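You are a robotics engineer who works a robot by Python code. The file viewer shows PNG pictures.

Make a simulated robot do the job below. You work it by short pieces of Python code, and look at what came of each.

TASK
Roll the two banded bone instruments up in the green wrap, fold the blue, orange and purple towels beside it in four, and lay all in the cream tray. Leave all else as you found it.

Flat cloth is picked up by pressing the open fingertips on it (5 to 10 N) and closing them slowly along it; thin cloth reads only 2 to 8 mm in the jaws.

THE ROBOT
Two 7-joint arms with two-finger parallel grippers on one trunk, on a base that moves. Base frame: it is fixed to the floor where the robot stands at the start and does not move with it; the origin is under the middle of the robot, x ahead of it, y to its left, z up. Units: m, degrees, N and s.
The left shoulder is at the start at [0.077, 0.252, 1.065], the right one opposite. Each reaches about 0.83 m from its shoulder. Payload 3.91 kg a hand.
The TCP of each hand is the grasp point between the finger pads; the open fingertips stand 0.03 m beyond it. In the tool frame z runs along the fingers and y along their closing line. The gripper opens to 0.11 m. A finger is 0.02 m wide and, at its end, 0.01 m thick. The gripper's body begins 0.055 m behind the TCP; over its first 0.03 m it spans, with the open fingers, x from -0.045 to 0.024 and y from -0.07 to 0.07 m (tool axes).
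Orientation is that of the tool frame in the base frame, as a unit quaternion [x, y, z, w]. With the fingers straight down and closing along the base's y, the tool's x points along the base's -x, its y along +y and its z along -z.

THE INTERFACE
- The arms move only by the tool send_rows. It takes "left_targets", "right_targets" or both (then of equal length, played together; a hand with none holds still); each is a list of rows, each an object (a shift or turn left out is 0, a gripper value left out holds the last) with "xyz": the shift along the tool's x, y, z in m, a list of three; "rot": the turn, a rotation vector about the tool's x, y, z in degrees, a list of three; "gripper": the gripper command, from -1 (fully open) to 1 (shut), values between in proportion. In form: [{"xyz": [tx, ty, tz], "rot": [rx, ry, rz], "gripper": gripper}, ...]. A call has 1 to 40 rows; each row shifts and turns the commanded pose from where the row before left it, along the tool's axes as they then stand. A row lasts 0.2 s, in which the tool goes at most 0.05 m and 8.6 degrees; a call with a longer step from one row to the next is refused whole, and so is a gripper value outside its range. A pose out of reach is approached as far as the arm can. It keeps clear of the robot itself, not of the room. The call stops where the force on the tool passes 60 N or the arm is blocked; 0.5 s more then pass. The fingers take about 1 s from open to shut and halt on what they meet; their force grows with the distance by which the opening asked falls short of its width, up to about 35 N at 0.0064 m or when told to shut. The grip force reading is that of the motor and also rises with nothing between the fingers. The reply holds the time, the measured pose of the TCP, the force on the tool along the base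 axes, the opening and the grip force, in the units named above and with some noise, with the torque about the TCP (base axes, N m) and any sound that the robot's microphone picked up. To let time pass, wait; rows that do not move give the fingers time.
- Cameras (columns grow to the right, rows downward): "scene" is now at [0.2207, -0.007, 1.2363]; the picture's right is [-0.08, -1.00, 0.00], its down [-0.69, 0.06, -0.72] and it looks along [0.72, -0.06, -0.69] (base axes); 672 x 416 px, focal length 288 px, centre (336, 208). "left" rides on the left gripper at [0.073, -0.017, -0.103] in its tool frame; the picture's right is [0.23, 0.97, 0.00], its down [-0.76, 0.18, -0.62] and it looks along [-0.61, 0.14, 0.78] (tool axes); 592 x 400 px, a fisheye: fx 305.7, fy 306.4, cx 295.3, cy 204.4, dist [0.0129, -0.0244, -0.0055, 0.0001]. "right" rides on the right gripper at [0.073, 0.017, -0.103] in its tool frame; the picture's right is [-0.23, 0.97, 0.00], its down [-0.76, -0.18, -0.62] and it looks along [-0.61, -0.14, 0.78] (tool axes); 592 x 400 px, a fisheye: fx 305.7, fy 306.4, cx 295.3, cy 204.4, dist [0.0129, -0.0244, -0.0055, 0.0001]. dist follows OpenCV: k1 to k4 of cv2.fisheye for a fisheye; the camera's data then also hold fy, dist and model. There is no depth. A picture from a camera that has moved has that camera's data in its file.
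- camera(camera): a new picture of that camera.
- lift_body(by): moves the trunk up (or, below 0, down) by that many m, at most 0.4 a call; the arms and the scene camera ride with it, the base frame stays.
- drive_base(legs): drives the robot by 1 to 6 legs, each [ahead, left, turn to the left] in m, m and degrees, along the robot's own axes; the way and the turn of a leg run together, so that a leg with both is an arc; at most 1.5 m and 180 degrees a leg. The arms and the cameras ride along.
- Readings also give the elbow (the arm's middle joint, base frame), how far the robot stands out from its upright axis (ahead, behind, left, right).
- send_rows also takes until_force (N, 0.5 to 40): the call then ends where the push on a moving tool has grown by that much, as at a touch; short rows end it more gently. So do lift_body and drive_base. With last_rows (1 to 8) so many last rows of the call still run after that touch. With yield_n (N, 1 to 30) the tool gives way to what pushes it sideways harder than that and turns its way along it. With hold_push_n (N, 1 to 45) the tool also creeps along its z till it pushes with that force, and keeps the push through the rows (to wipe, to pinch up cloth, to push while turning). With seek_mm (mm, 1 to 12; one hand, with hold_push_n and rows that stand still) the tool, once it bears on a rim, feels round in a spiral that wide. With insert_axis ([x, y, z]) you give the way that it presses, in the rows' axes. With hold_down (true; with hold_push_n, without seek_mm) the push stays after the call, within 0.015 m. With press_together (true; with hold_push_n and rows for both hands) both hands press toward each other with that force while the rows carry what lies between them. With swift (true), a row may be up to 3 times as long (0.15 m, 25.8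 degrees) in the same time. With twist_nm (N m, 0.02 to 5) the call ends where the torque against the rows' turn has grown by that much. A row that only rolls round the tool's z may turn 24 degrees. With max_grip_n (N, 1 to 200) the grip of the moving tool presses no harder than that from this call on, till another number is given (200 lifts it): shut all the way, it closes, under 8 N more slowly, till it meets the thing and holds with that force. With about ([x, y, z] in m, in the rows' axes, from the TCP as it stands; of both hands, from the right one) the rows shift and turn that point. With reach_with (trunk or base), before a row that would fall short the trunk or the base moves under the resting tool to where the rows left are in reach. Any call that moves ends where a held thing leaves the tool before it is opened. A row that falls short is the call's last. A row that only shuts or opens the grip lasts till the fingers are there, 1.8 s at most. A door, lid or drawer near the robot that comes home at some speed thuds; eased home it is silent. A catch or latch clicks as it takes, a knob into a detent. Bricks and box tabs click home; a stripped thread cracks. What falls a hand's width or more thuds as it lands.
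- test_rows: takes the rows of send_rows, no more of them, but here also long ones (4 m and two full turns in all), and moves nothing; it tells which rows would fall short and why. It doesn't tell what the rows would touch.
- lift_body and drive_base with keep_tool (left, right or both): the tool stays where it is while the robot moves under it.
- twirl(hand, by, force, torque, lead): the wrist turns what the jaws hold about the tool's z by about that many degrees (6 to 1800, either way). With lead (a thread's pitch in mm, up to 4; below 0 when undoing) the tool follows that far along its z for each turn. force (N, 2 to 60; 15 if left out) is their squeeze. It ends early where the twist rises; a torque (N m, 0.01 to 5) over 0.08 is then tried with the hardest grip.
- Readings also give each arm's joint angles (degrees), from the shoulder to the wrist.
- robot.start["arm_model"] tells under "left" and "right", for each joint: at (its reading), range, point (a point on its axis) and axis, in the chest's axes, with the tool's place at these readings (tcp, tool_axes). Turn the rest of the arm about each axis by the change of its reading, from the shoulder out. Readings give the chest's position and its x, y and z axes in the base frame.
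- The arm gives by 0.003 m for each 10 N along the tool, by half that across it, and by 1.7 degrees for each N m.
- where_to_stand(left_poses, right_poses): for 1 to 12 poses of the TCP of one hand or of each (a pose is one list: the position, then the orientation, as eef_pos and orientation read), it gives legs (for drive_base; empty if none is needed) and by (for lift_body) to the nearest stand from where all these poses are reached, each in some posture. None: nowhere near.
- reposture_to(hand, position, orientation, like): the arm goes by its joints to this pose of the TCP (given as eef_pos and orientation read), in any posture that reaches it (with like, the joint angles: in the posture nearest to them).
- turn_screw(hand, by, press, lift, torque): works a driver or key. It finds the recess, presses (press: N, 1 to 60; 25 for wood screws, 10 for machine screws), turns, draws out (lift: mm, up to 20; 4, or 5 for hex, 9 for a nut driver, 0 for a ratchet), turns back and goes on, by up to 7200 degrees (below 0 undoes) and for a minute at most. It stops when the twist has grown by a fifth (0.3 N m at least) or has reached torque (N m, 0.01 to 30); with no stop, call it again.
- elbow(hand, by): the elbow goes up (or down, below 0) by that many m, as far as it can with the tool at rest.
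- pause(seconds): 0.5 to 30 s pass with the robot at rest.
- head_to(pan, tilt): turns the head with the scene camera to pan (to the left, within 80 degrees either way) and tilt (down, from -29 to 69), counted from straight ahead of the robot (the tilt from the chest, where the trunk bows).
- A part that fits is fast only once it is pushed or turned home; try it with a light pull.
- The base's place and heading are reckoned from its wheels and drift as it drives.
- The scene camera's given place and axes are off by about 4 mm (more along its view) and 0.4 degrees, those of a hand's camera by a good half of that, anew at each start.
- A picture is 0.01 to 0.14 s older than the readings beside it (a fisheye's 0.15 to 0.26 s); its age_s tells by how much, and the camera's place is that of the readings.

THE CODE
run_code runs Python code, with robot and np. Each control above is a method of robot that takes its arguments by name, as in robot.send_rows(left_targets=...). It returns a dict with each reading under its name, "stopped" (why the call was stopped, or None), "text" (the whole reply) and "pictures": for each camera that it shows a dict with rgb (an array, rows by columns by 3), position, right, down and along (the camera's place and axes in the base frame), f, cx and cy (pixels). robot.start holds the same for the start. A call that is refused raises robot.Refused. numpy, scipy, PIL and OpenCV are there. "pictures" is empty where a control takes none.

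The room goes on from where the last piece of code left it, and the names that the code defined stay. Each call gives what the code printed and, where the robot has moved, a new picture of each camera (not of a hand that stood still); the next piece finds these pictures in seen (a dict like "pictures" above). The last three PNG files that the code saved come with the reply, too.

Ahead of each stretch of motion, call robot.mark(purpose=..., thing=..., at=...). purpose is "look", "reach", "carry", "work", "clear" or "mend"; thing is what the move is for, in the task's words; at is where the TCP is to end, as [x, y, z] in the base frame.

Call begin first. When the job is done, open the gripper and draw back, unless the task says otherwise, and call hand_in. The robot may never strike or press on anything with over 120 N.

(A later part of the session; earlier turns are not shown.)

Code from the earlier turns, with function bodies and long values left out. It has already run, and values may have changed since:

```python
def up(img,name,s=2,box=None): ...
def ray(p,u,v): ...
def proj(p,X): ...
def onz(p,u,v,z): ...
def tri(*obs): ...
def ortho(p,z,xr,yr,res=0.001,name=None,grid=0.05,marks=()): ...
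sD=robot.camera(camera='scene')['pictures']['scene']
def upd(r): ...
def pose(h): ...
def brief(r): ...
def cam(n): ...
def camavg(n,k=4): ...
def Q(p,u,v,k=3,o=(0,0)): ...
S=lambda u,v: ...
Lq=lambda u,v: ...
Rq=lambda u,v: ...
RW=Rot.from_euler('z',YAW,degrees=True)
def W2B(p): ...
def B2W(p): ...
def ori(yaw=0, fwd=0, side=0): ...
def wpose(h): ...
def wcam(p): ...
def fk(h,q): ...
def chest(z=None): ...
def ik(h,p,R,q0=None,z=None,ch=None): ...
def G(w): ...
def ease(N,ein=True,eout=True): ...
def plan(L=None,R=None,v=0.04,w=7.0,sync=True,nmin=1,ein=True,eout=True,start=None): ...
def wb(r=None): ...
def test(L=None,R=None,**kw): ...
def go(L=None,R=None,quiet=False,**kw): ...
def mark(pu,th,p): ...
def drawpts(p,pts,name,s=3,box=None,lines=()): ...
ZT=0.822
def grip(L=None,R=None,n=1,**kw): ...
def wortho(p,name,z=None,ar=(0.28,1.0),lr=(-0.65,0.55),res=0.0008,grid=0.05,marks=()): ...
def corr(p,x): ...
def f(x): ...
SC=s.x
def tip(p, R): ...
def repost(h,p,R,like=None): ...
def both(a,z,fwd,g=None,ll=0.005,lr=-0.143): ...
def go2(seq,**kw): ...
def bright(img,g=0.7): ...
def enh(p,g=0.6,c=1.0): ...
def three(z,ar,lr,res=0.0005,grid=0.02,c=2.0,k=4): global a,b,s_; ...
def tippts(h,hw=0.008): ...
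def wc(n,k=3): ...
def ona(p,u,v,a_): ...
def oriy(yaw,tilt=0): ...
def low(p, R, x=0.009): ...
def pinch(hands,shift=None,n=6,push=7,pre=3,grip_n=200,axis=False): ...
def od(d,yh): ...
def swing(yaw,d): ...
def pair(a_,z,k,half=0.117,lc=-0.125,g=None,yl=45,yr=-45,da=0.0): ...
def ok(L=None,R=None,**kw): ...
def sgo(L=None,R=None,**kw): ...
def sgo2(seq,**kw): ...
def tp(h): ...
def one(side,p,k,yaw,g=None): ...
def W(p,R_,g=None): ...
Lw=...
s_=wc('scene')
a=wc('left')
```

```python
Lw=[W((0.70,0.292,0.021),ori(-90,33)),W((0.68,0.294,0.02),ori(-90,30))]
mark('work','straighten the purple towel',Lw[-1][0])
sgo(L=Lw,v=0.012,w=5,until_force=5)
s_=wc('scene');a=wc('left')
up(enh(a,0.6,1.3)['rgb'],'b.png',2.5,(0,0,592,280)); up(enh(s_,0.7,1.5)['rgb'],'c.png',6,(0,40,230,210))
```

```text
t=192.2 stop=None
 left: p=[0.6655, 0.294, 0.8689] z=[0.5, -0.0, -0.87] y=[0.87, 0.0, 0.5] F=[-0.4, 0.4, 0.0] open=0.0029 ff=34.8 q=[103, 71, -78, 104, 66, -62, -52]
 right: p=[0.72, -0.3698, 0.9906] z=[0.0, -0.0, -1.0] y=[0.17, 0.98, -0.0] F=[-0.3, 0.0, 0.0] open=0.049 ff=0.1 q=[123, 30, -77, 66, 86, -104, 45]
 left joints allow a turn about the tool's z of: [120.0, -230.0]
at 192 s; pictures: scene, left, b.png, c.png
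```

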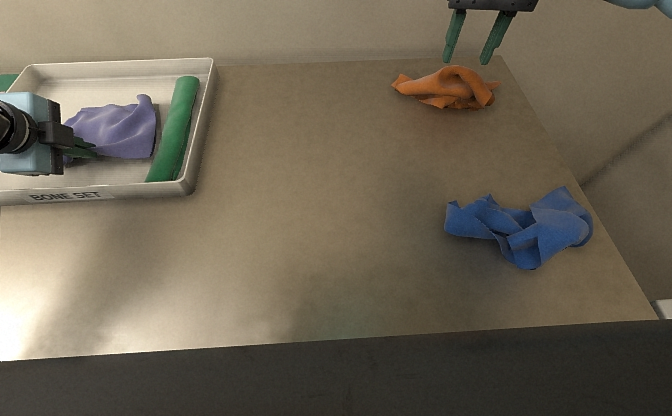

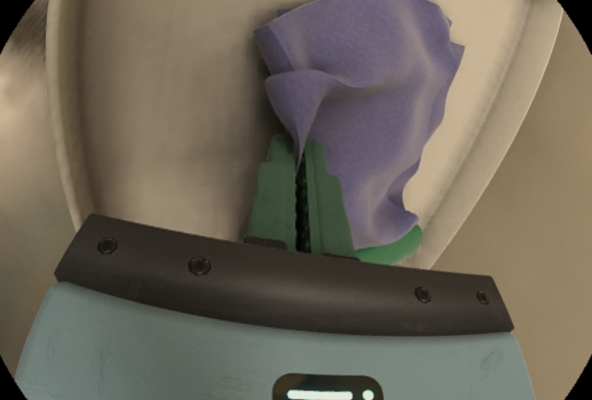

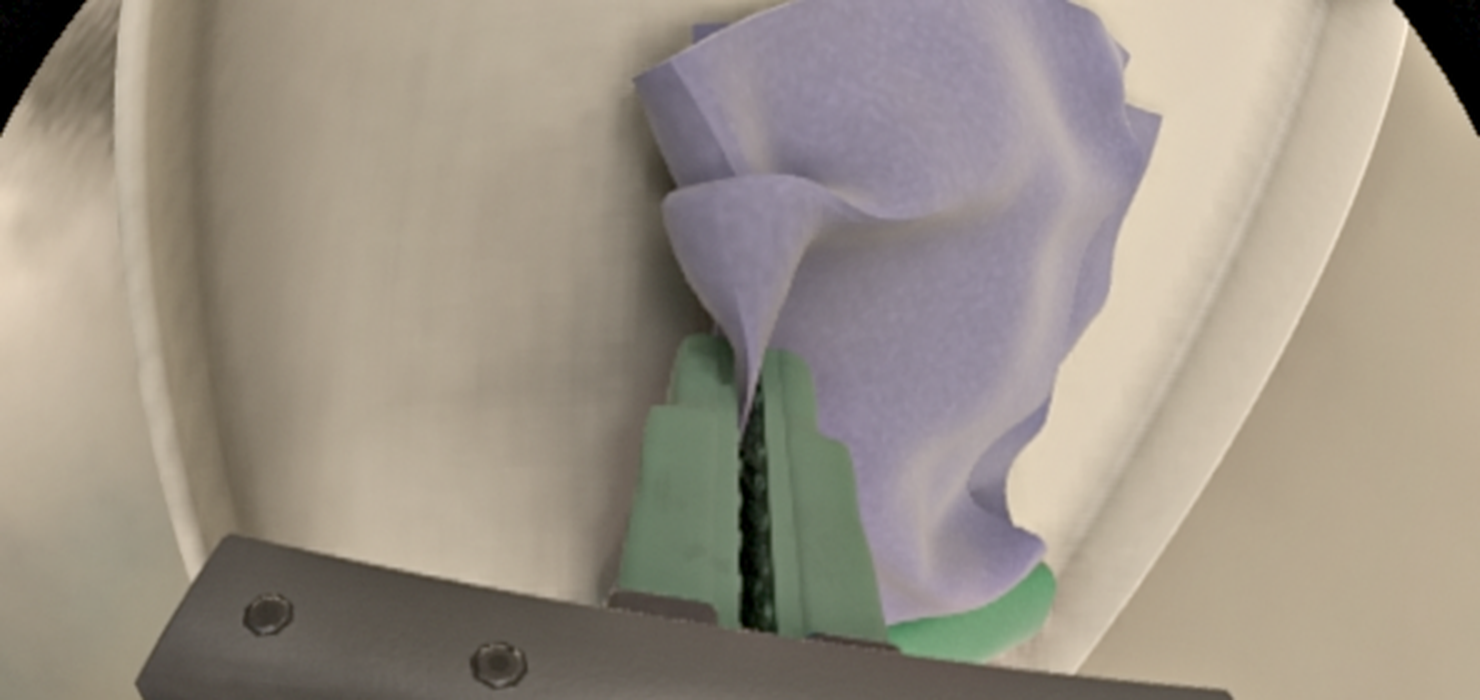

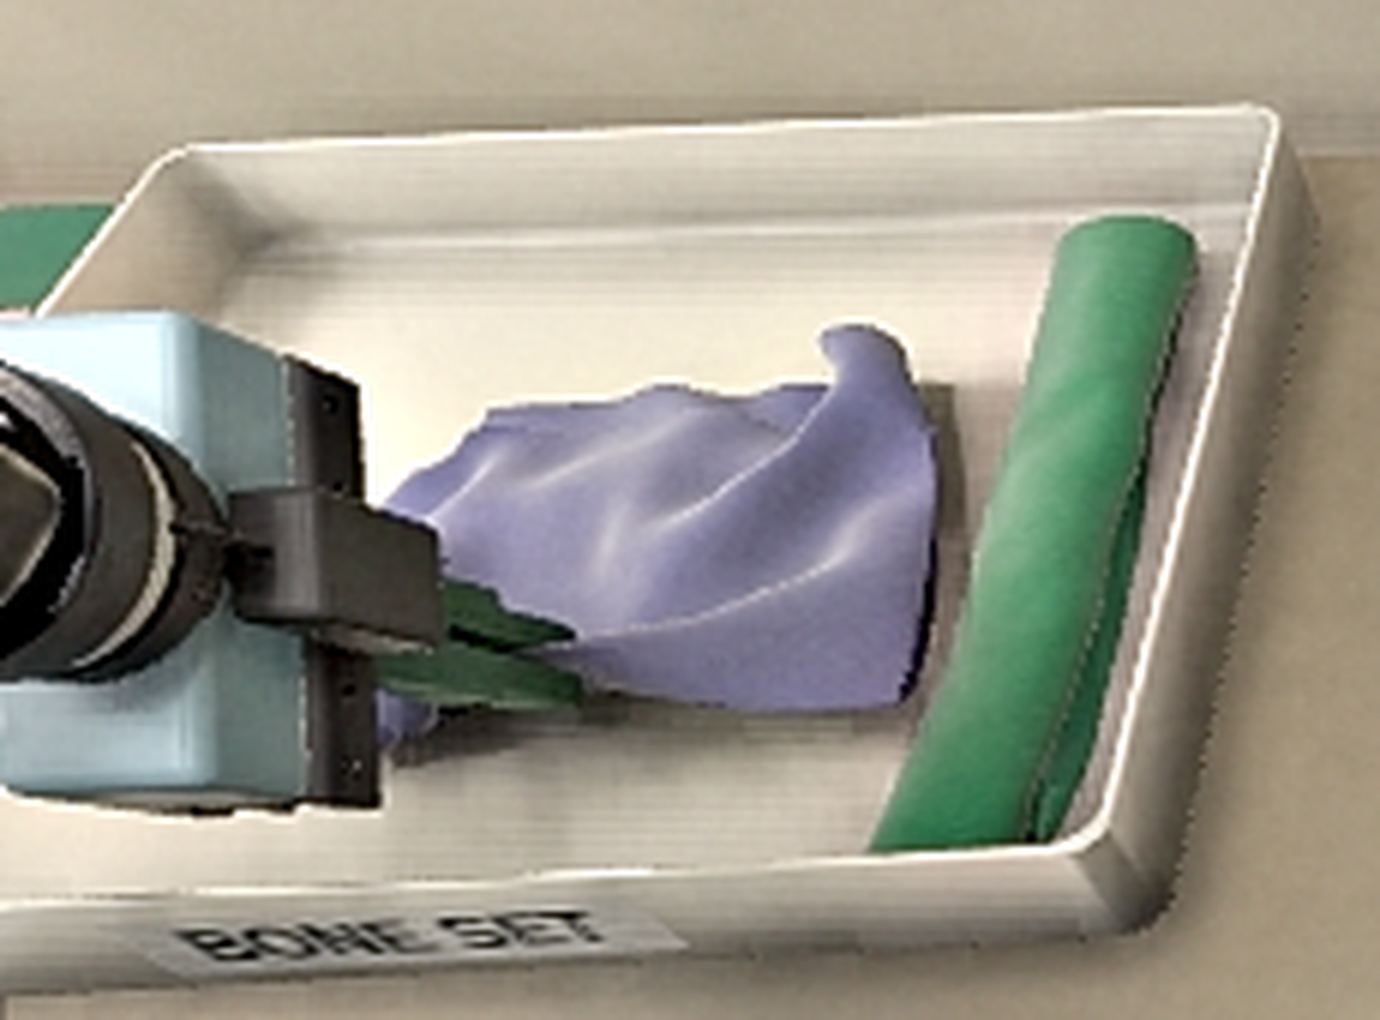

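```python
p0,R_=wpose('left')
mark('clear','purple towel',[0.70,0.33,0.99])
go(L=[(p0+[-0.003,0,0.004],R_,0.026)],nmin=3,quiet=True)
sgo(L=[(p0+[-0.03,0.005,0.04],R_,0.03),([0.685,0.32,0.96],ori(-90,8),0.05)],v=0.025)
s_=wc('scene');a=wc('left')
up(enh(a,0.6,1.3)['rgb'],'b.png',2.5,(0,0,592,280)); up(enh(s_,0.7,1.5)['rgb'],'c.png',6,(0,40,230,210))
wortho(enh(a,0.7,1.5),'a.png',z=ZT+0.015,ar=(0.6,0.9),lr=(0.13,0.46),res=0.0004,grid=0.02);
```

```text
t=195.5 stop=None
 left: p=[0.6852, 0.319, 0.9601] z=[0.13, 0.0, -0.99] y=[0.99, -0.0, 0.13] F=[0.1, 0.0, -0.1] open=0.0511 ff=0.1 q=[118, 58, -75, 78, 83, -95, -70]
 right: p=[0.7199, -0.3697, 0.9907] z=[0.0, -0.0, -1.0] y=[0.17, 0.98, -0.0] F=[-0.3, 0.0, -0.3] open=0.049 ff=0.1 q=[123, 30, -77, 66, 86, -104, 45]
 left joints allow a turn about the tool's z of: [100.0, -240.0]
at 196 s; pictures: scene, left, b.png, c.png, a.png
```

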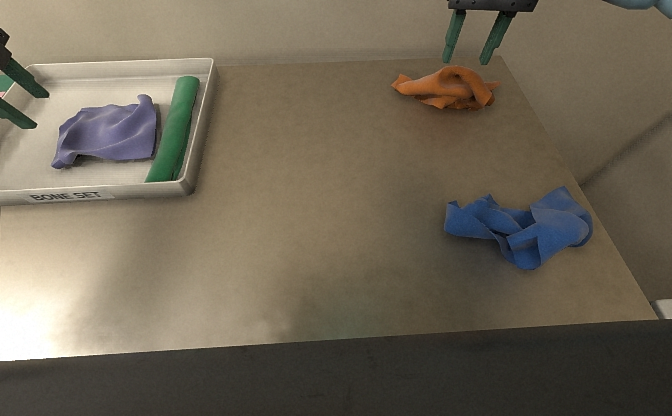

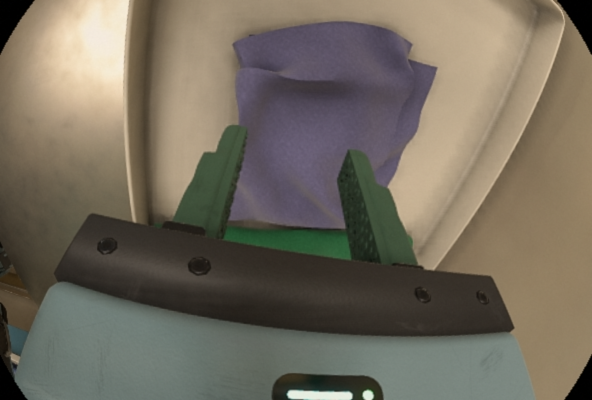

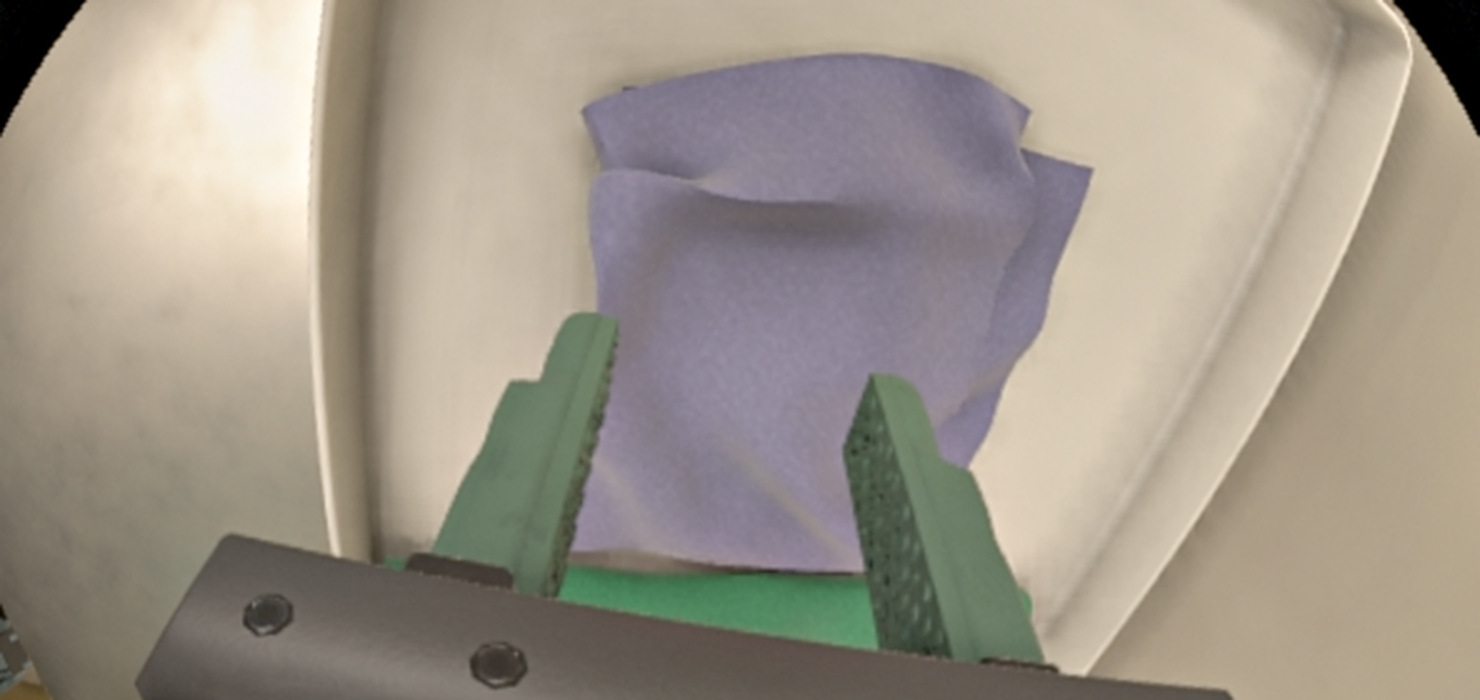

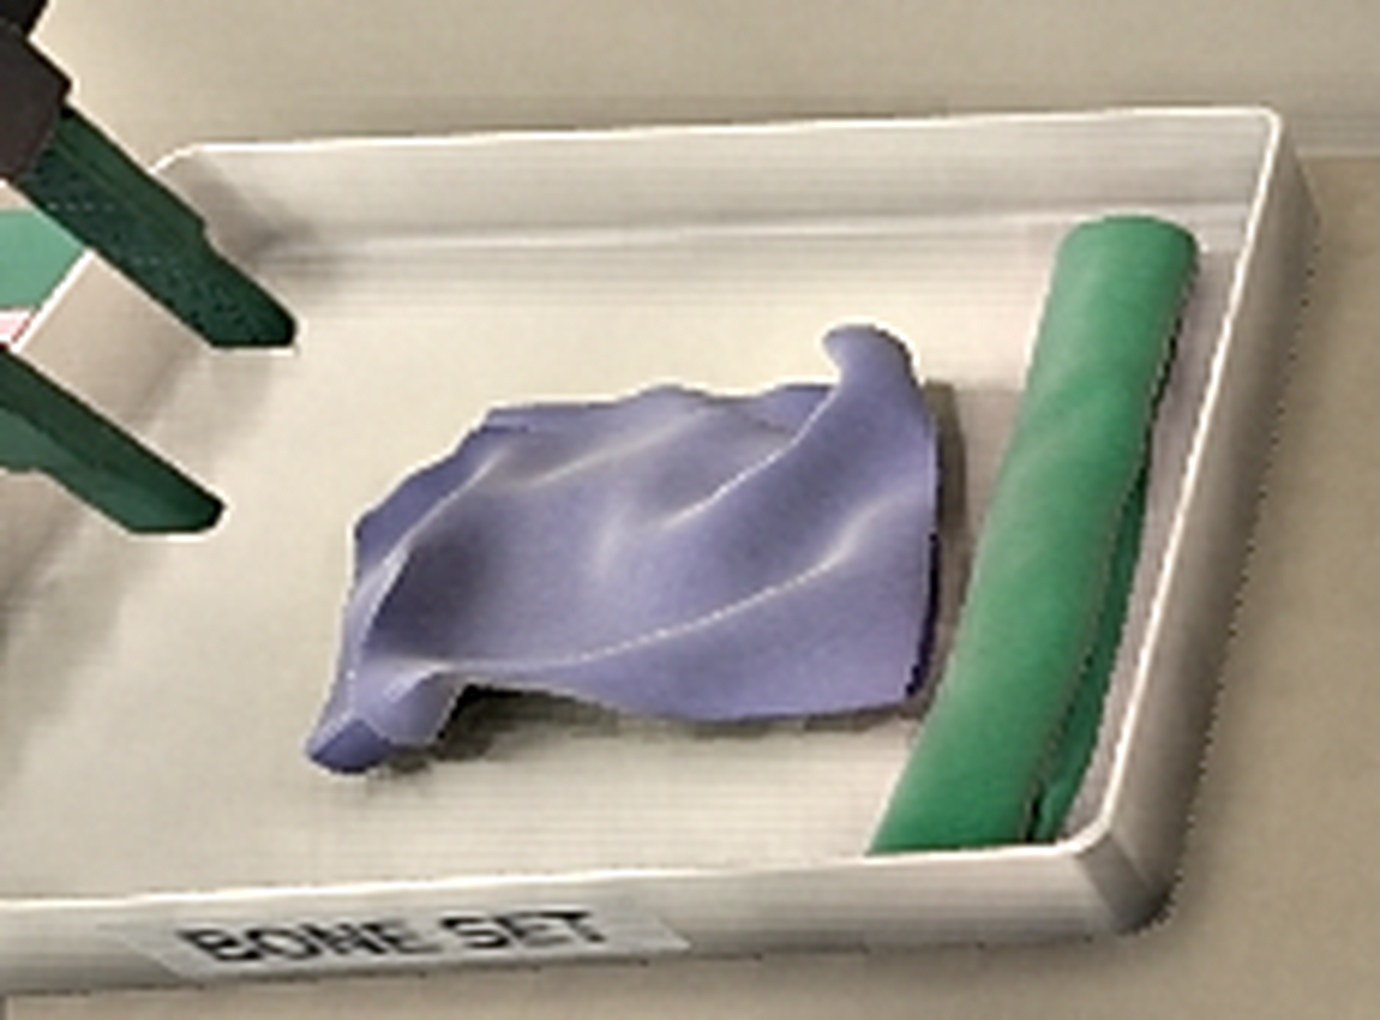

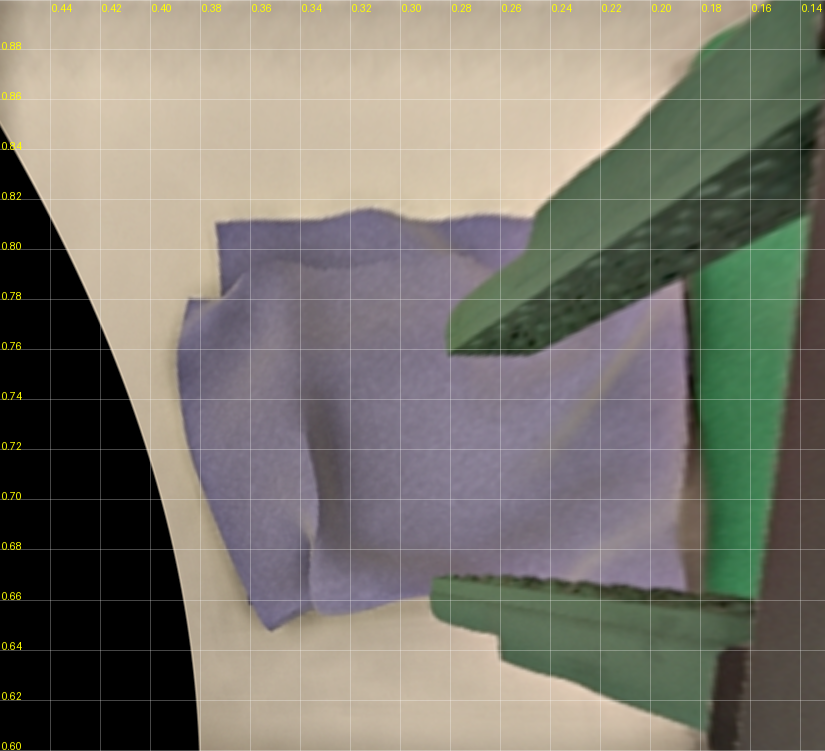

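```python
for nm,(u,v),a_ in[('far right hump',(860,326),0.812),('far right hump',(860,326),0.79),('far edge',(770,387),0.812),('far-left corner',(487,410),0.811),('spine right',(912,693),0.665),('right edge',(935,430),0.78),('spine mid',(480,672),0.66)]:
    print(nm,(ona(s_,u/6,40+v/6,a_)-[0,0,ZT]).round(3))
print(tri((s_,305/6,40+750/6),(a,582/2.5,110/2.5)),tri((s_,357/6,40+525/6),(a,1031/2.5,112/2.5)),tri((s_,487/6,40+410/6),(a,1092/2.5,170/2.5)))
b=wc('right'); s_=wc('scene',8); up(enh(s_,0.7,2)['rgb'],'c.png',12,(40,80,170,180))
```

```text
far right hump [0.812 0.224 0.03 ]
far right hump [0.79  0.209 0.046]
far edge [0.812 0.268 0.007]
far-left corner [0.811 0.367 0.003]
spine right [0.665 0.183 0.008]
right edge [0.78  0.201 0.012]
spine mid [0.66  0.294 0.032]
(array([0.6481, 0.3519, 0.8369]), [0.0002, 0.0002]) (array([0.7713, 0.3888, 0.8279]), [0.014, 0.014]) (array([0.8196, 0.3726, 0.8207]), [0.0026, 0.0026])
at 196 s; pictures: c.png
```

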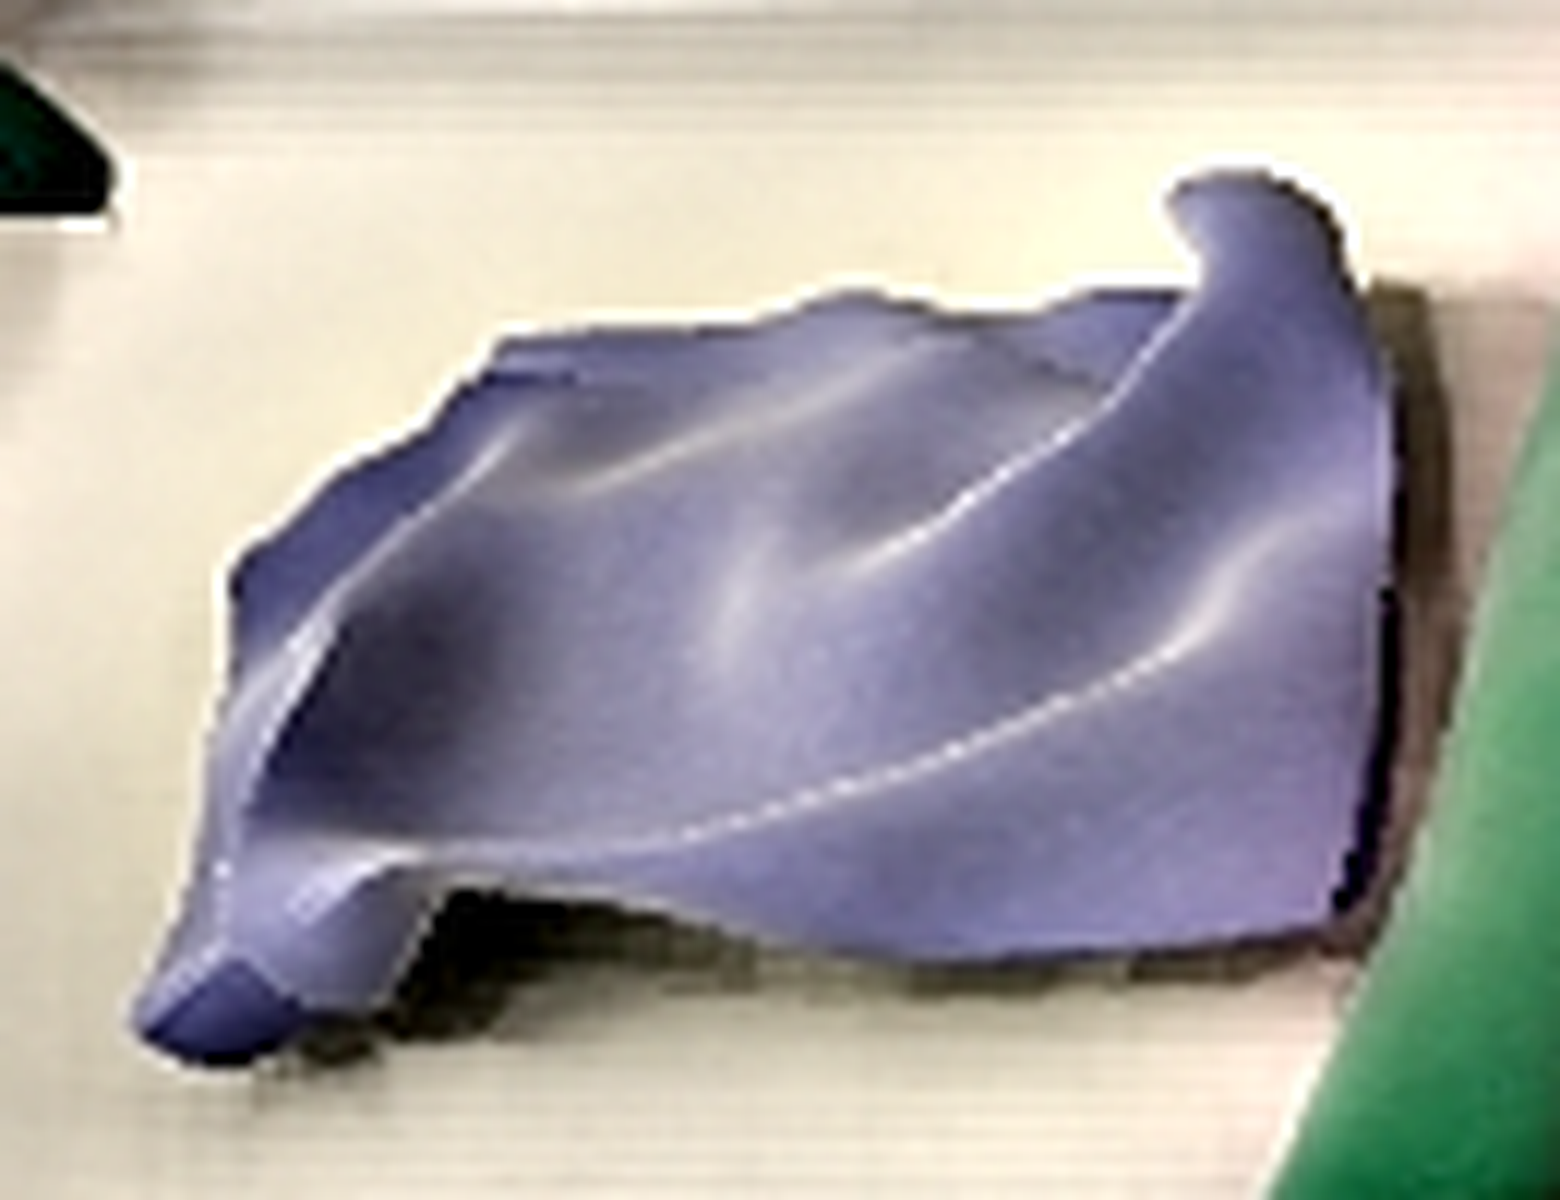

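```python
def camrel(h,p):
    t,Rr=wpose(h); return {k:(Rr.inv().apply(p[k]-t) if k=='position' else Rr.inv().apply(p[k])) for k in('position','right','down','along')}
CR={'left':camrel('left',a),'right':camrel('right',b)}
def synth(h,t,Rr):
    p=dict(a if h=='left' else b); c=CR[h]
    p['position']=np.array(t)+Rr.apply(c['position'])
    for k in('right','down','along'): p[k]=Rr.apply(c[k])
    return p
cl=synth('left',[0.3797,0.0055,0.8816],ori(-90)); cr=synth('right',[0.3853,-0.143,0.8787],ori(90))
print('right knee?',tri((cl,140,68),(cr,448,128)), 'left knee?',tri((cl,140,68),(cr,448,22)))
for z in (0.4,0.5,0.6): print(z,onz(cl,140,68,z).round(3),onz(cl,165,68,z).round(3),onz(cr,448,128,z).round(3),onz(cr,448,20,z).round(3))
print('feet',onz(cl,165,35,0.05).round(3),onz(cr,420,75,0.05).round(3),onz(cr,415,15,0.05).round(3))
w0=corr(wcam(sD),SC)
for u,v in[(506,596),(545,578),(1000,486),(1046,497)]: print('leg foot',onz(w0,u/2,v/2,0).round(3))
print(robot.where_to_stand(left_poses=[np.r_[W2B(W((0.87,0.355,0.16),ori(-90,40))[0]),(RW*ori(-90,40)).as_quat()].tolist(),np.r_[W2B(W((0.67,0.345,0.0),ori(-90))[0]),(RW*ori(-90)).as_quat()].tolist()],
  right_poses=[np.r_[W2B(W((0.87,0.22,0.16),ori(90,40))[0]),(RW*ori(90,40)).as_quat()].tolist(),np.r_[W2B(W((0.67,0.21,0.0),ori(90))[0]),(RW*ori(90)).as_quat()].tolist()])['text'])
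```

```text
right knee? (array([ 0.1985, -0.0275,  0.6383]), [0.0038, 0.0038]) left knee? (array([ 0.044 , -0.1244,  0.3255]), [0.0012, 0.0012])
0.4 [ 0.079 -0.102  0.4  ] [ 0.136 -0.096  0.4  ] [0.09  0.101 0.4  ] [ 0.081 -0.139  0.4  ]
0.5 [ 0.127 -0.071  0.5  ] [ 0.175 -0.066  0.5  ] [0.137 0.047 0.5  ] [ 0.13  -0.152  0.5  ]
0.6 [ 0.176 -0.04   0.6  ] [ 0.214 -0.036  0.6  ] [ 0.185 -0.008  0.6  ] [ 0.179 -0.165  0.6  ]
feet [-0.009 -0.091  0.05 ] [0.026 0.084 0.05 ] [ 0.022 -0.114  0.05 ]
leg foot [0.322 0.564 0.   ]
leg foot [0.343 0.481 0.   ]
leg foot [ 0.346 -0.564  0.   ]
leg foot [ 0.3   -0.654  0.   ]
legs: [[0.15, 0.3, 0.0]]
by: 0.0
at 196 s; pictures: scene
```

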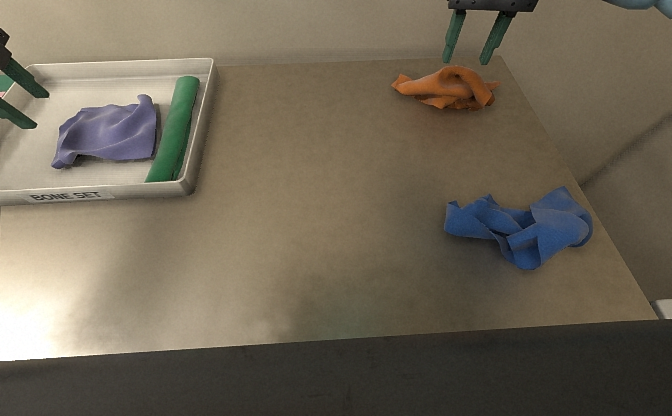

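```python
R_=ori(-90,28)
def Wl(p,R_,g=None,y=-0.01): # lowest fingertip corner (tool y offset) at p
    return (np.array([p[0],p[1],ZT+p[2]])-R_.apply([0,y,0.03]),R_,g)
Lw=[Wl((0.735,0.29,0.06),ori(-90,20),0.0),Wl((0.755,0.268,0.022),R_,0.0)]
L2=[Wl((0.772,0.24,0.017),R_),Wl((0.795,0.192,0.014),R_)]
mark('mend','smooth the purple towel',L2[-1][0])
sgo(L=Lw,v=0.025,quiet=True)
sgo(L=L2,v=0.01,until_force=4)
s_=wc('scene');a=wc('left')
up(enh(a,0.6,1.3)['rgb'],'b.png',2.5,(0,0,592,280)); up(enh(s_,0.7,1.5)['rgb'],'c.png',6,(0,40,230,210))
```

```text
t=201.4 stop=None
 left: p=[0.7895, 0.1924, 0.8674] z=[0.47, -0.0, -0.88] y=[0.88, 0.0, 0.47] F=[-0.5, 0.5, 0.3] open=0.0 ff=27.5 q=[108, 42, -77, 75, 64, -68, -54]
 right: p=[0.7201, -0.3698, 0.9906] z=[0.0, -0.0, -1.0] y=[0.17, 0.98, -0.0] F=[-0.4, -0.4, 0.0] open=0.049 ff=0.1 q=[123, 30, -77, 66, 86, -104, 45]
 left joints allow a turn about the tool's z of: [120.0, -290.0]
at 202 s; pictures: scene, left, b.png, c.png
```

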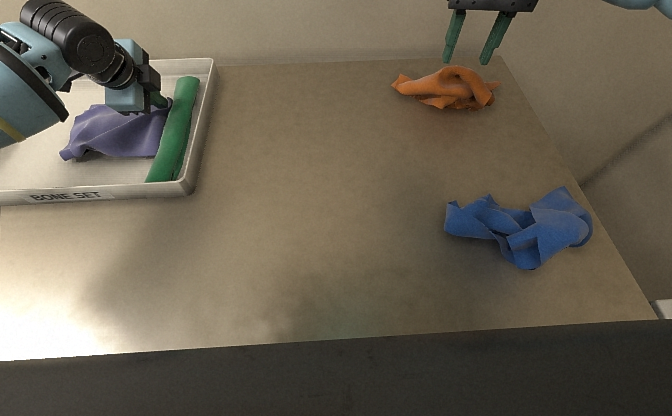

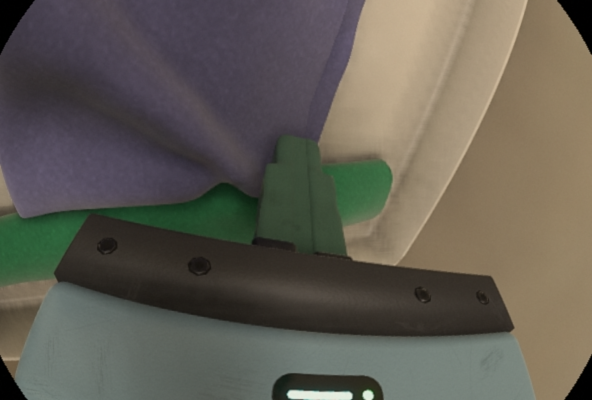

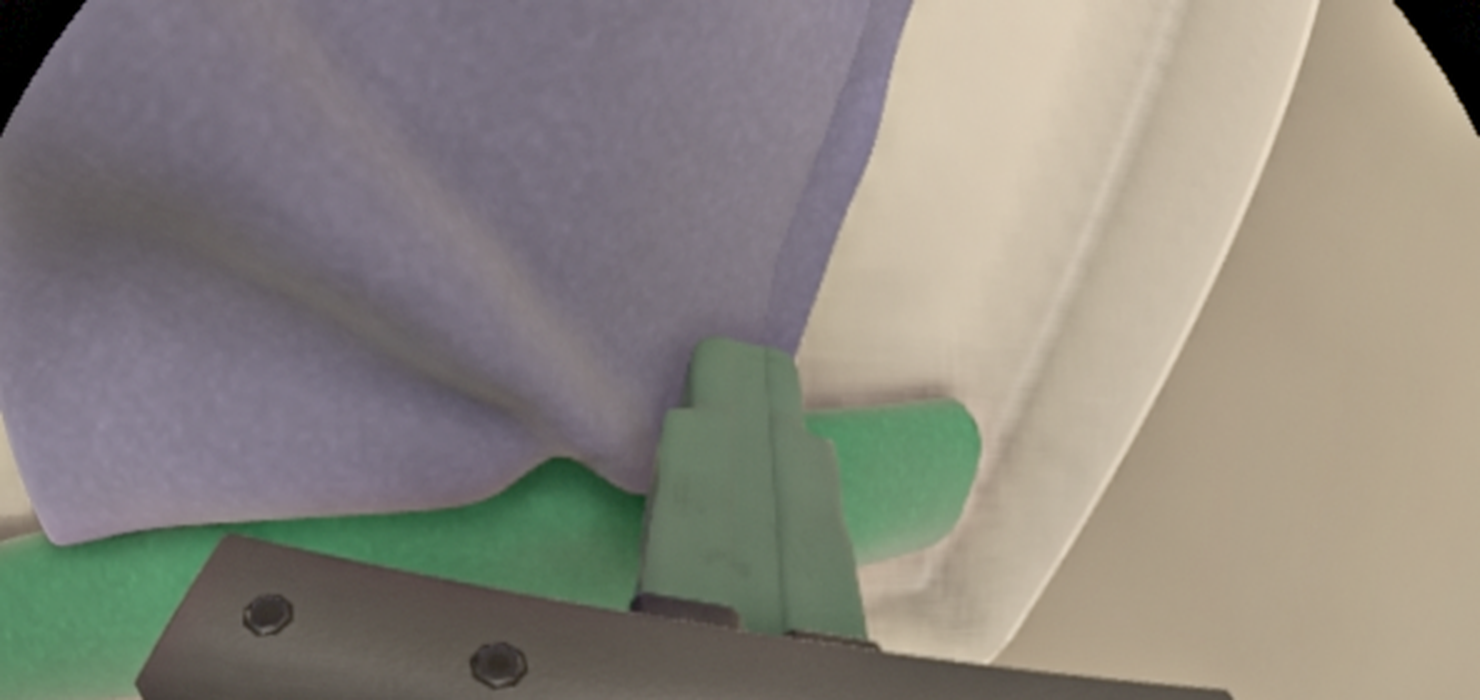

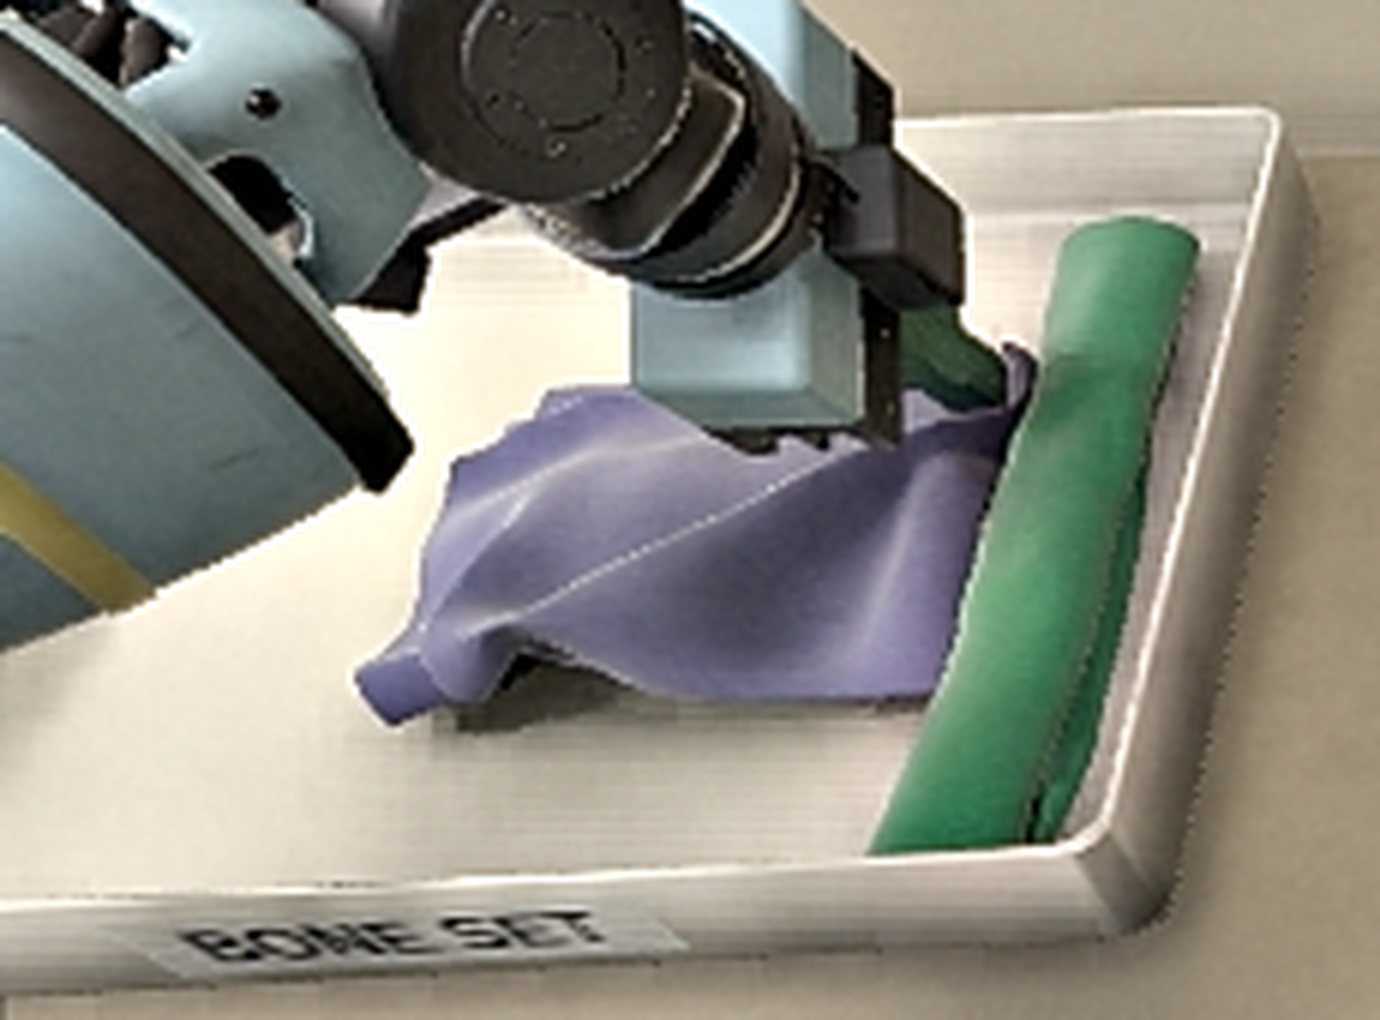

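```python
Lw=[Wl((0.795,0.192,0.05),R_),Wl((0.79,0.27,0.06),R_)]
mark('mend','smooth the purple towel',Lw[-1][0])
sgo(L=Lw,v=0.02)
s_=wc('scene');a=wc('left')
up(enh(a,0.6,1.3)['rgb'],'b.png',2.5,(0,0,592,280)); up(enh(s_,0.7,1.5)['rgb'],'c.png',6,(0,40,230,210))
wortho(enh(a,0.7,1.5),'a.png',z=ZT+0.012,ar=(0.6,0.9),lr=(0.13,0.46),res=0.0004,grid=0.02);
```

```text
t=203.5 stop=None
 left: p=[0.7848, 0.27, 0.913] z=[0.48, -0.0, -0.88] y=[0.88, -0.0, 0.48] F=[-0.5, 0.3, 0.1] open=0.0 ff=27.2 q=[110, 49, -74, 73, 70, -70, -65]
 right: p=[0.72, -0.3698, 0.9907] z=[0.0, -0.0, -1.0] y=[0.17, 0.98, -0.0] F=[-0.6, -0.2, 0.0] open=0.049 ff=0.0 q=[123, 30, -78, 66, 86, -104, 45]
 left joints allow a turn about the tool's z of: [110.0, -240.0]
at 204 s; pictures: scene, left, b.png, c.png, a.png
```

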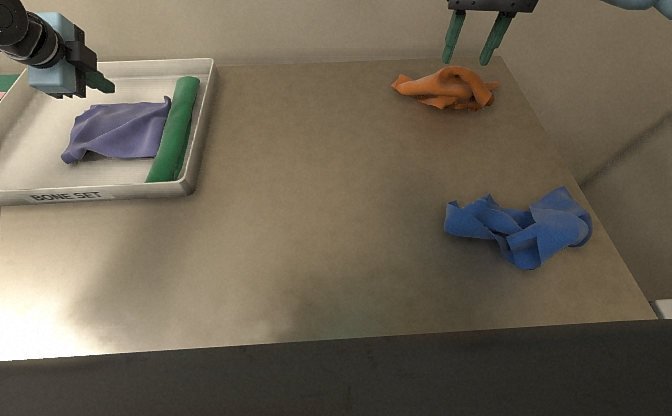

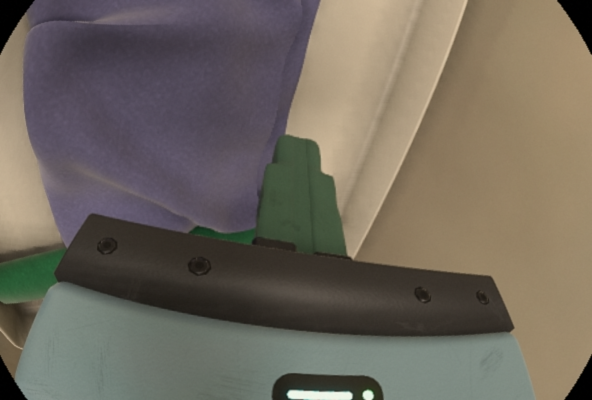

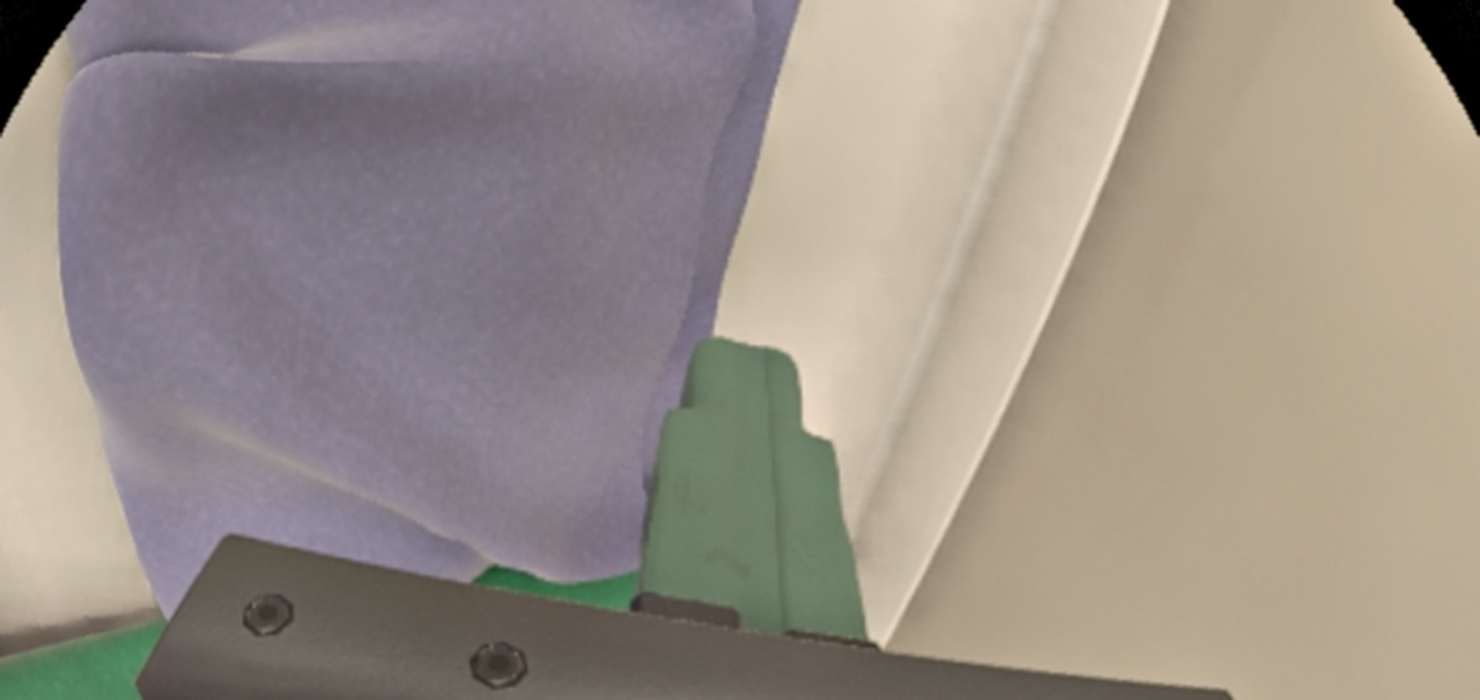

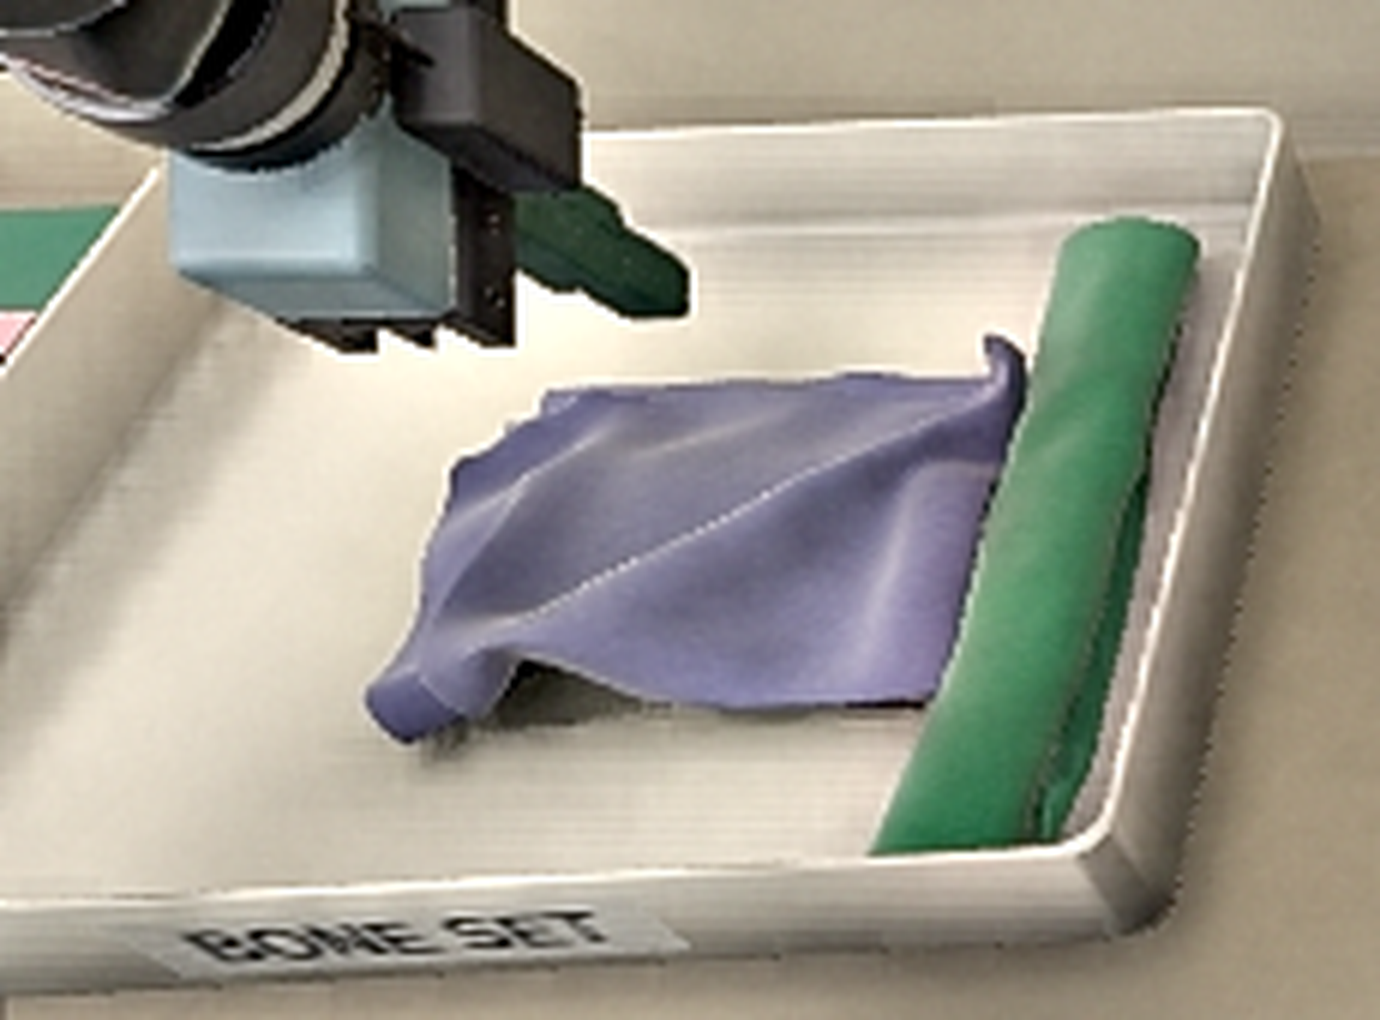

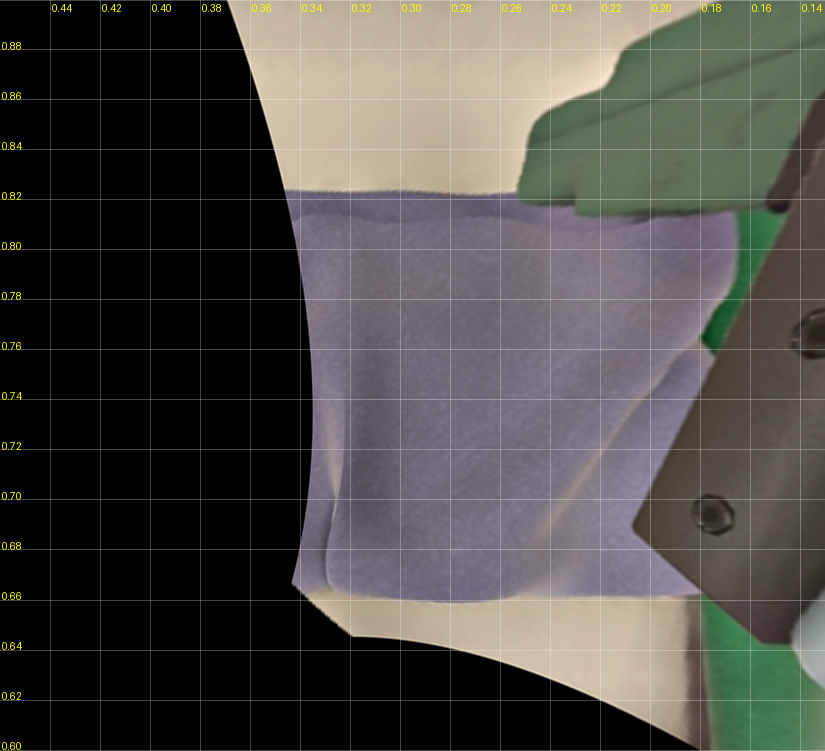

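```python
def dn(h): return wpose(h)[1].inv().apply([0,0,-1]).round(4).tolist()
mark('carry','purple towel to the back of the cream tray',Wl((0.86,0.312,0.008),R_)[0])
go(L=[Wl((0.79,0.277,0.022),R_)],v=0.02,quiet=True)
r=go(L=[Wl((0.79,0.277,0.002),R_)],v=0.004,until_force=2.5,ein=False,eout=False)
p0,_=wpose('left')
assert ok(L=[(p0+[0.07,0.035,0],R_)])
go(L=[(p0+[0.07,0.035,0],R_)],v=0.008,hold_push_n=3,insert_axis=dn('left'))
s_=wc('scene');a=wc('left')
up(enh(a,0.6,1.3)['rgb'],'b.png',2.5,(0,0,592,280)); up(enh(s_,0.7,1.5)['rgb'],'c.png',6,(0,40,230,210))
```

```text
t=206.6 stop=stopped in row 6 (left hand): the force on the tool changed by as much as was asked; the commanded pose now lies on the row's line, as far along as the tool got
 left: p=[0.7839, 0.2767, 0.8617] z=[0.47, -0.0, -0.88] y=[0.88, 0.0, 0.47] F=[-0.2, 0.4, 1.1] open=0.0 ff=27.0 q=[107, 49, -77, 72, 70, -64, -65]
 right: p=[0.7198, -0.3699, 0.9907] z=[0.0, -0.0, -1.0] y=[0.17, 0.98, -0.0] F=[-0.2, -0.4, -0.2] open=0.049 ff=0.0 q=[124, 30, -77, 66, 86, -104, 45]
 left joints allow a turn about the tool's z of: [110.0, -310.0] | stopped in row 6 (left hand): the force on the tool changed by as much as was asked; the commanded pose now lies on the row's line, as far along as the tool got
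t=209.3 stop=None
 left: p=[0.8536, 0.3117, 0.8602] z=[0.47, 0.0, -0.88] y=[0.88, -0.0, 0.47] F=[-1.2, 0.0, 2.5] open=0.0 ff=26.8 q=[110, 32, -73, 33, 76, -61, -90]
 right: p=[0.7198, -0.3699, 0.9908] z=[0.0, -0.0, -1.0] y=[0.17, 0.98, -0.0] F=[-0.1, -0.4, 0.0] open=0.049 ff=0.0 q=[124, 30, -77, 66, 86, -104, 45]
 left joints allow a turn about the tool's z of: [80.0, -260.0]
at 209 s; pictures: scene, left, b.png, c.png
```

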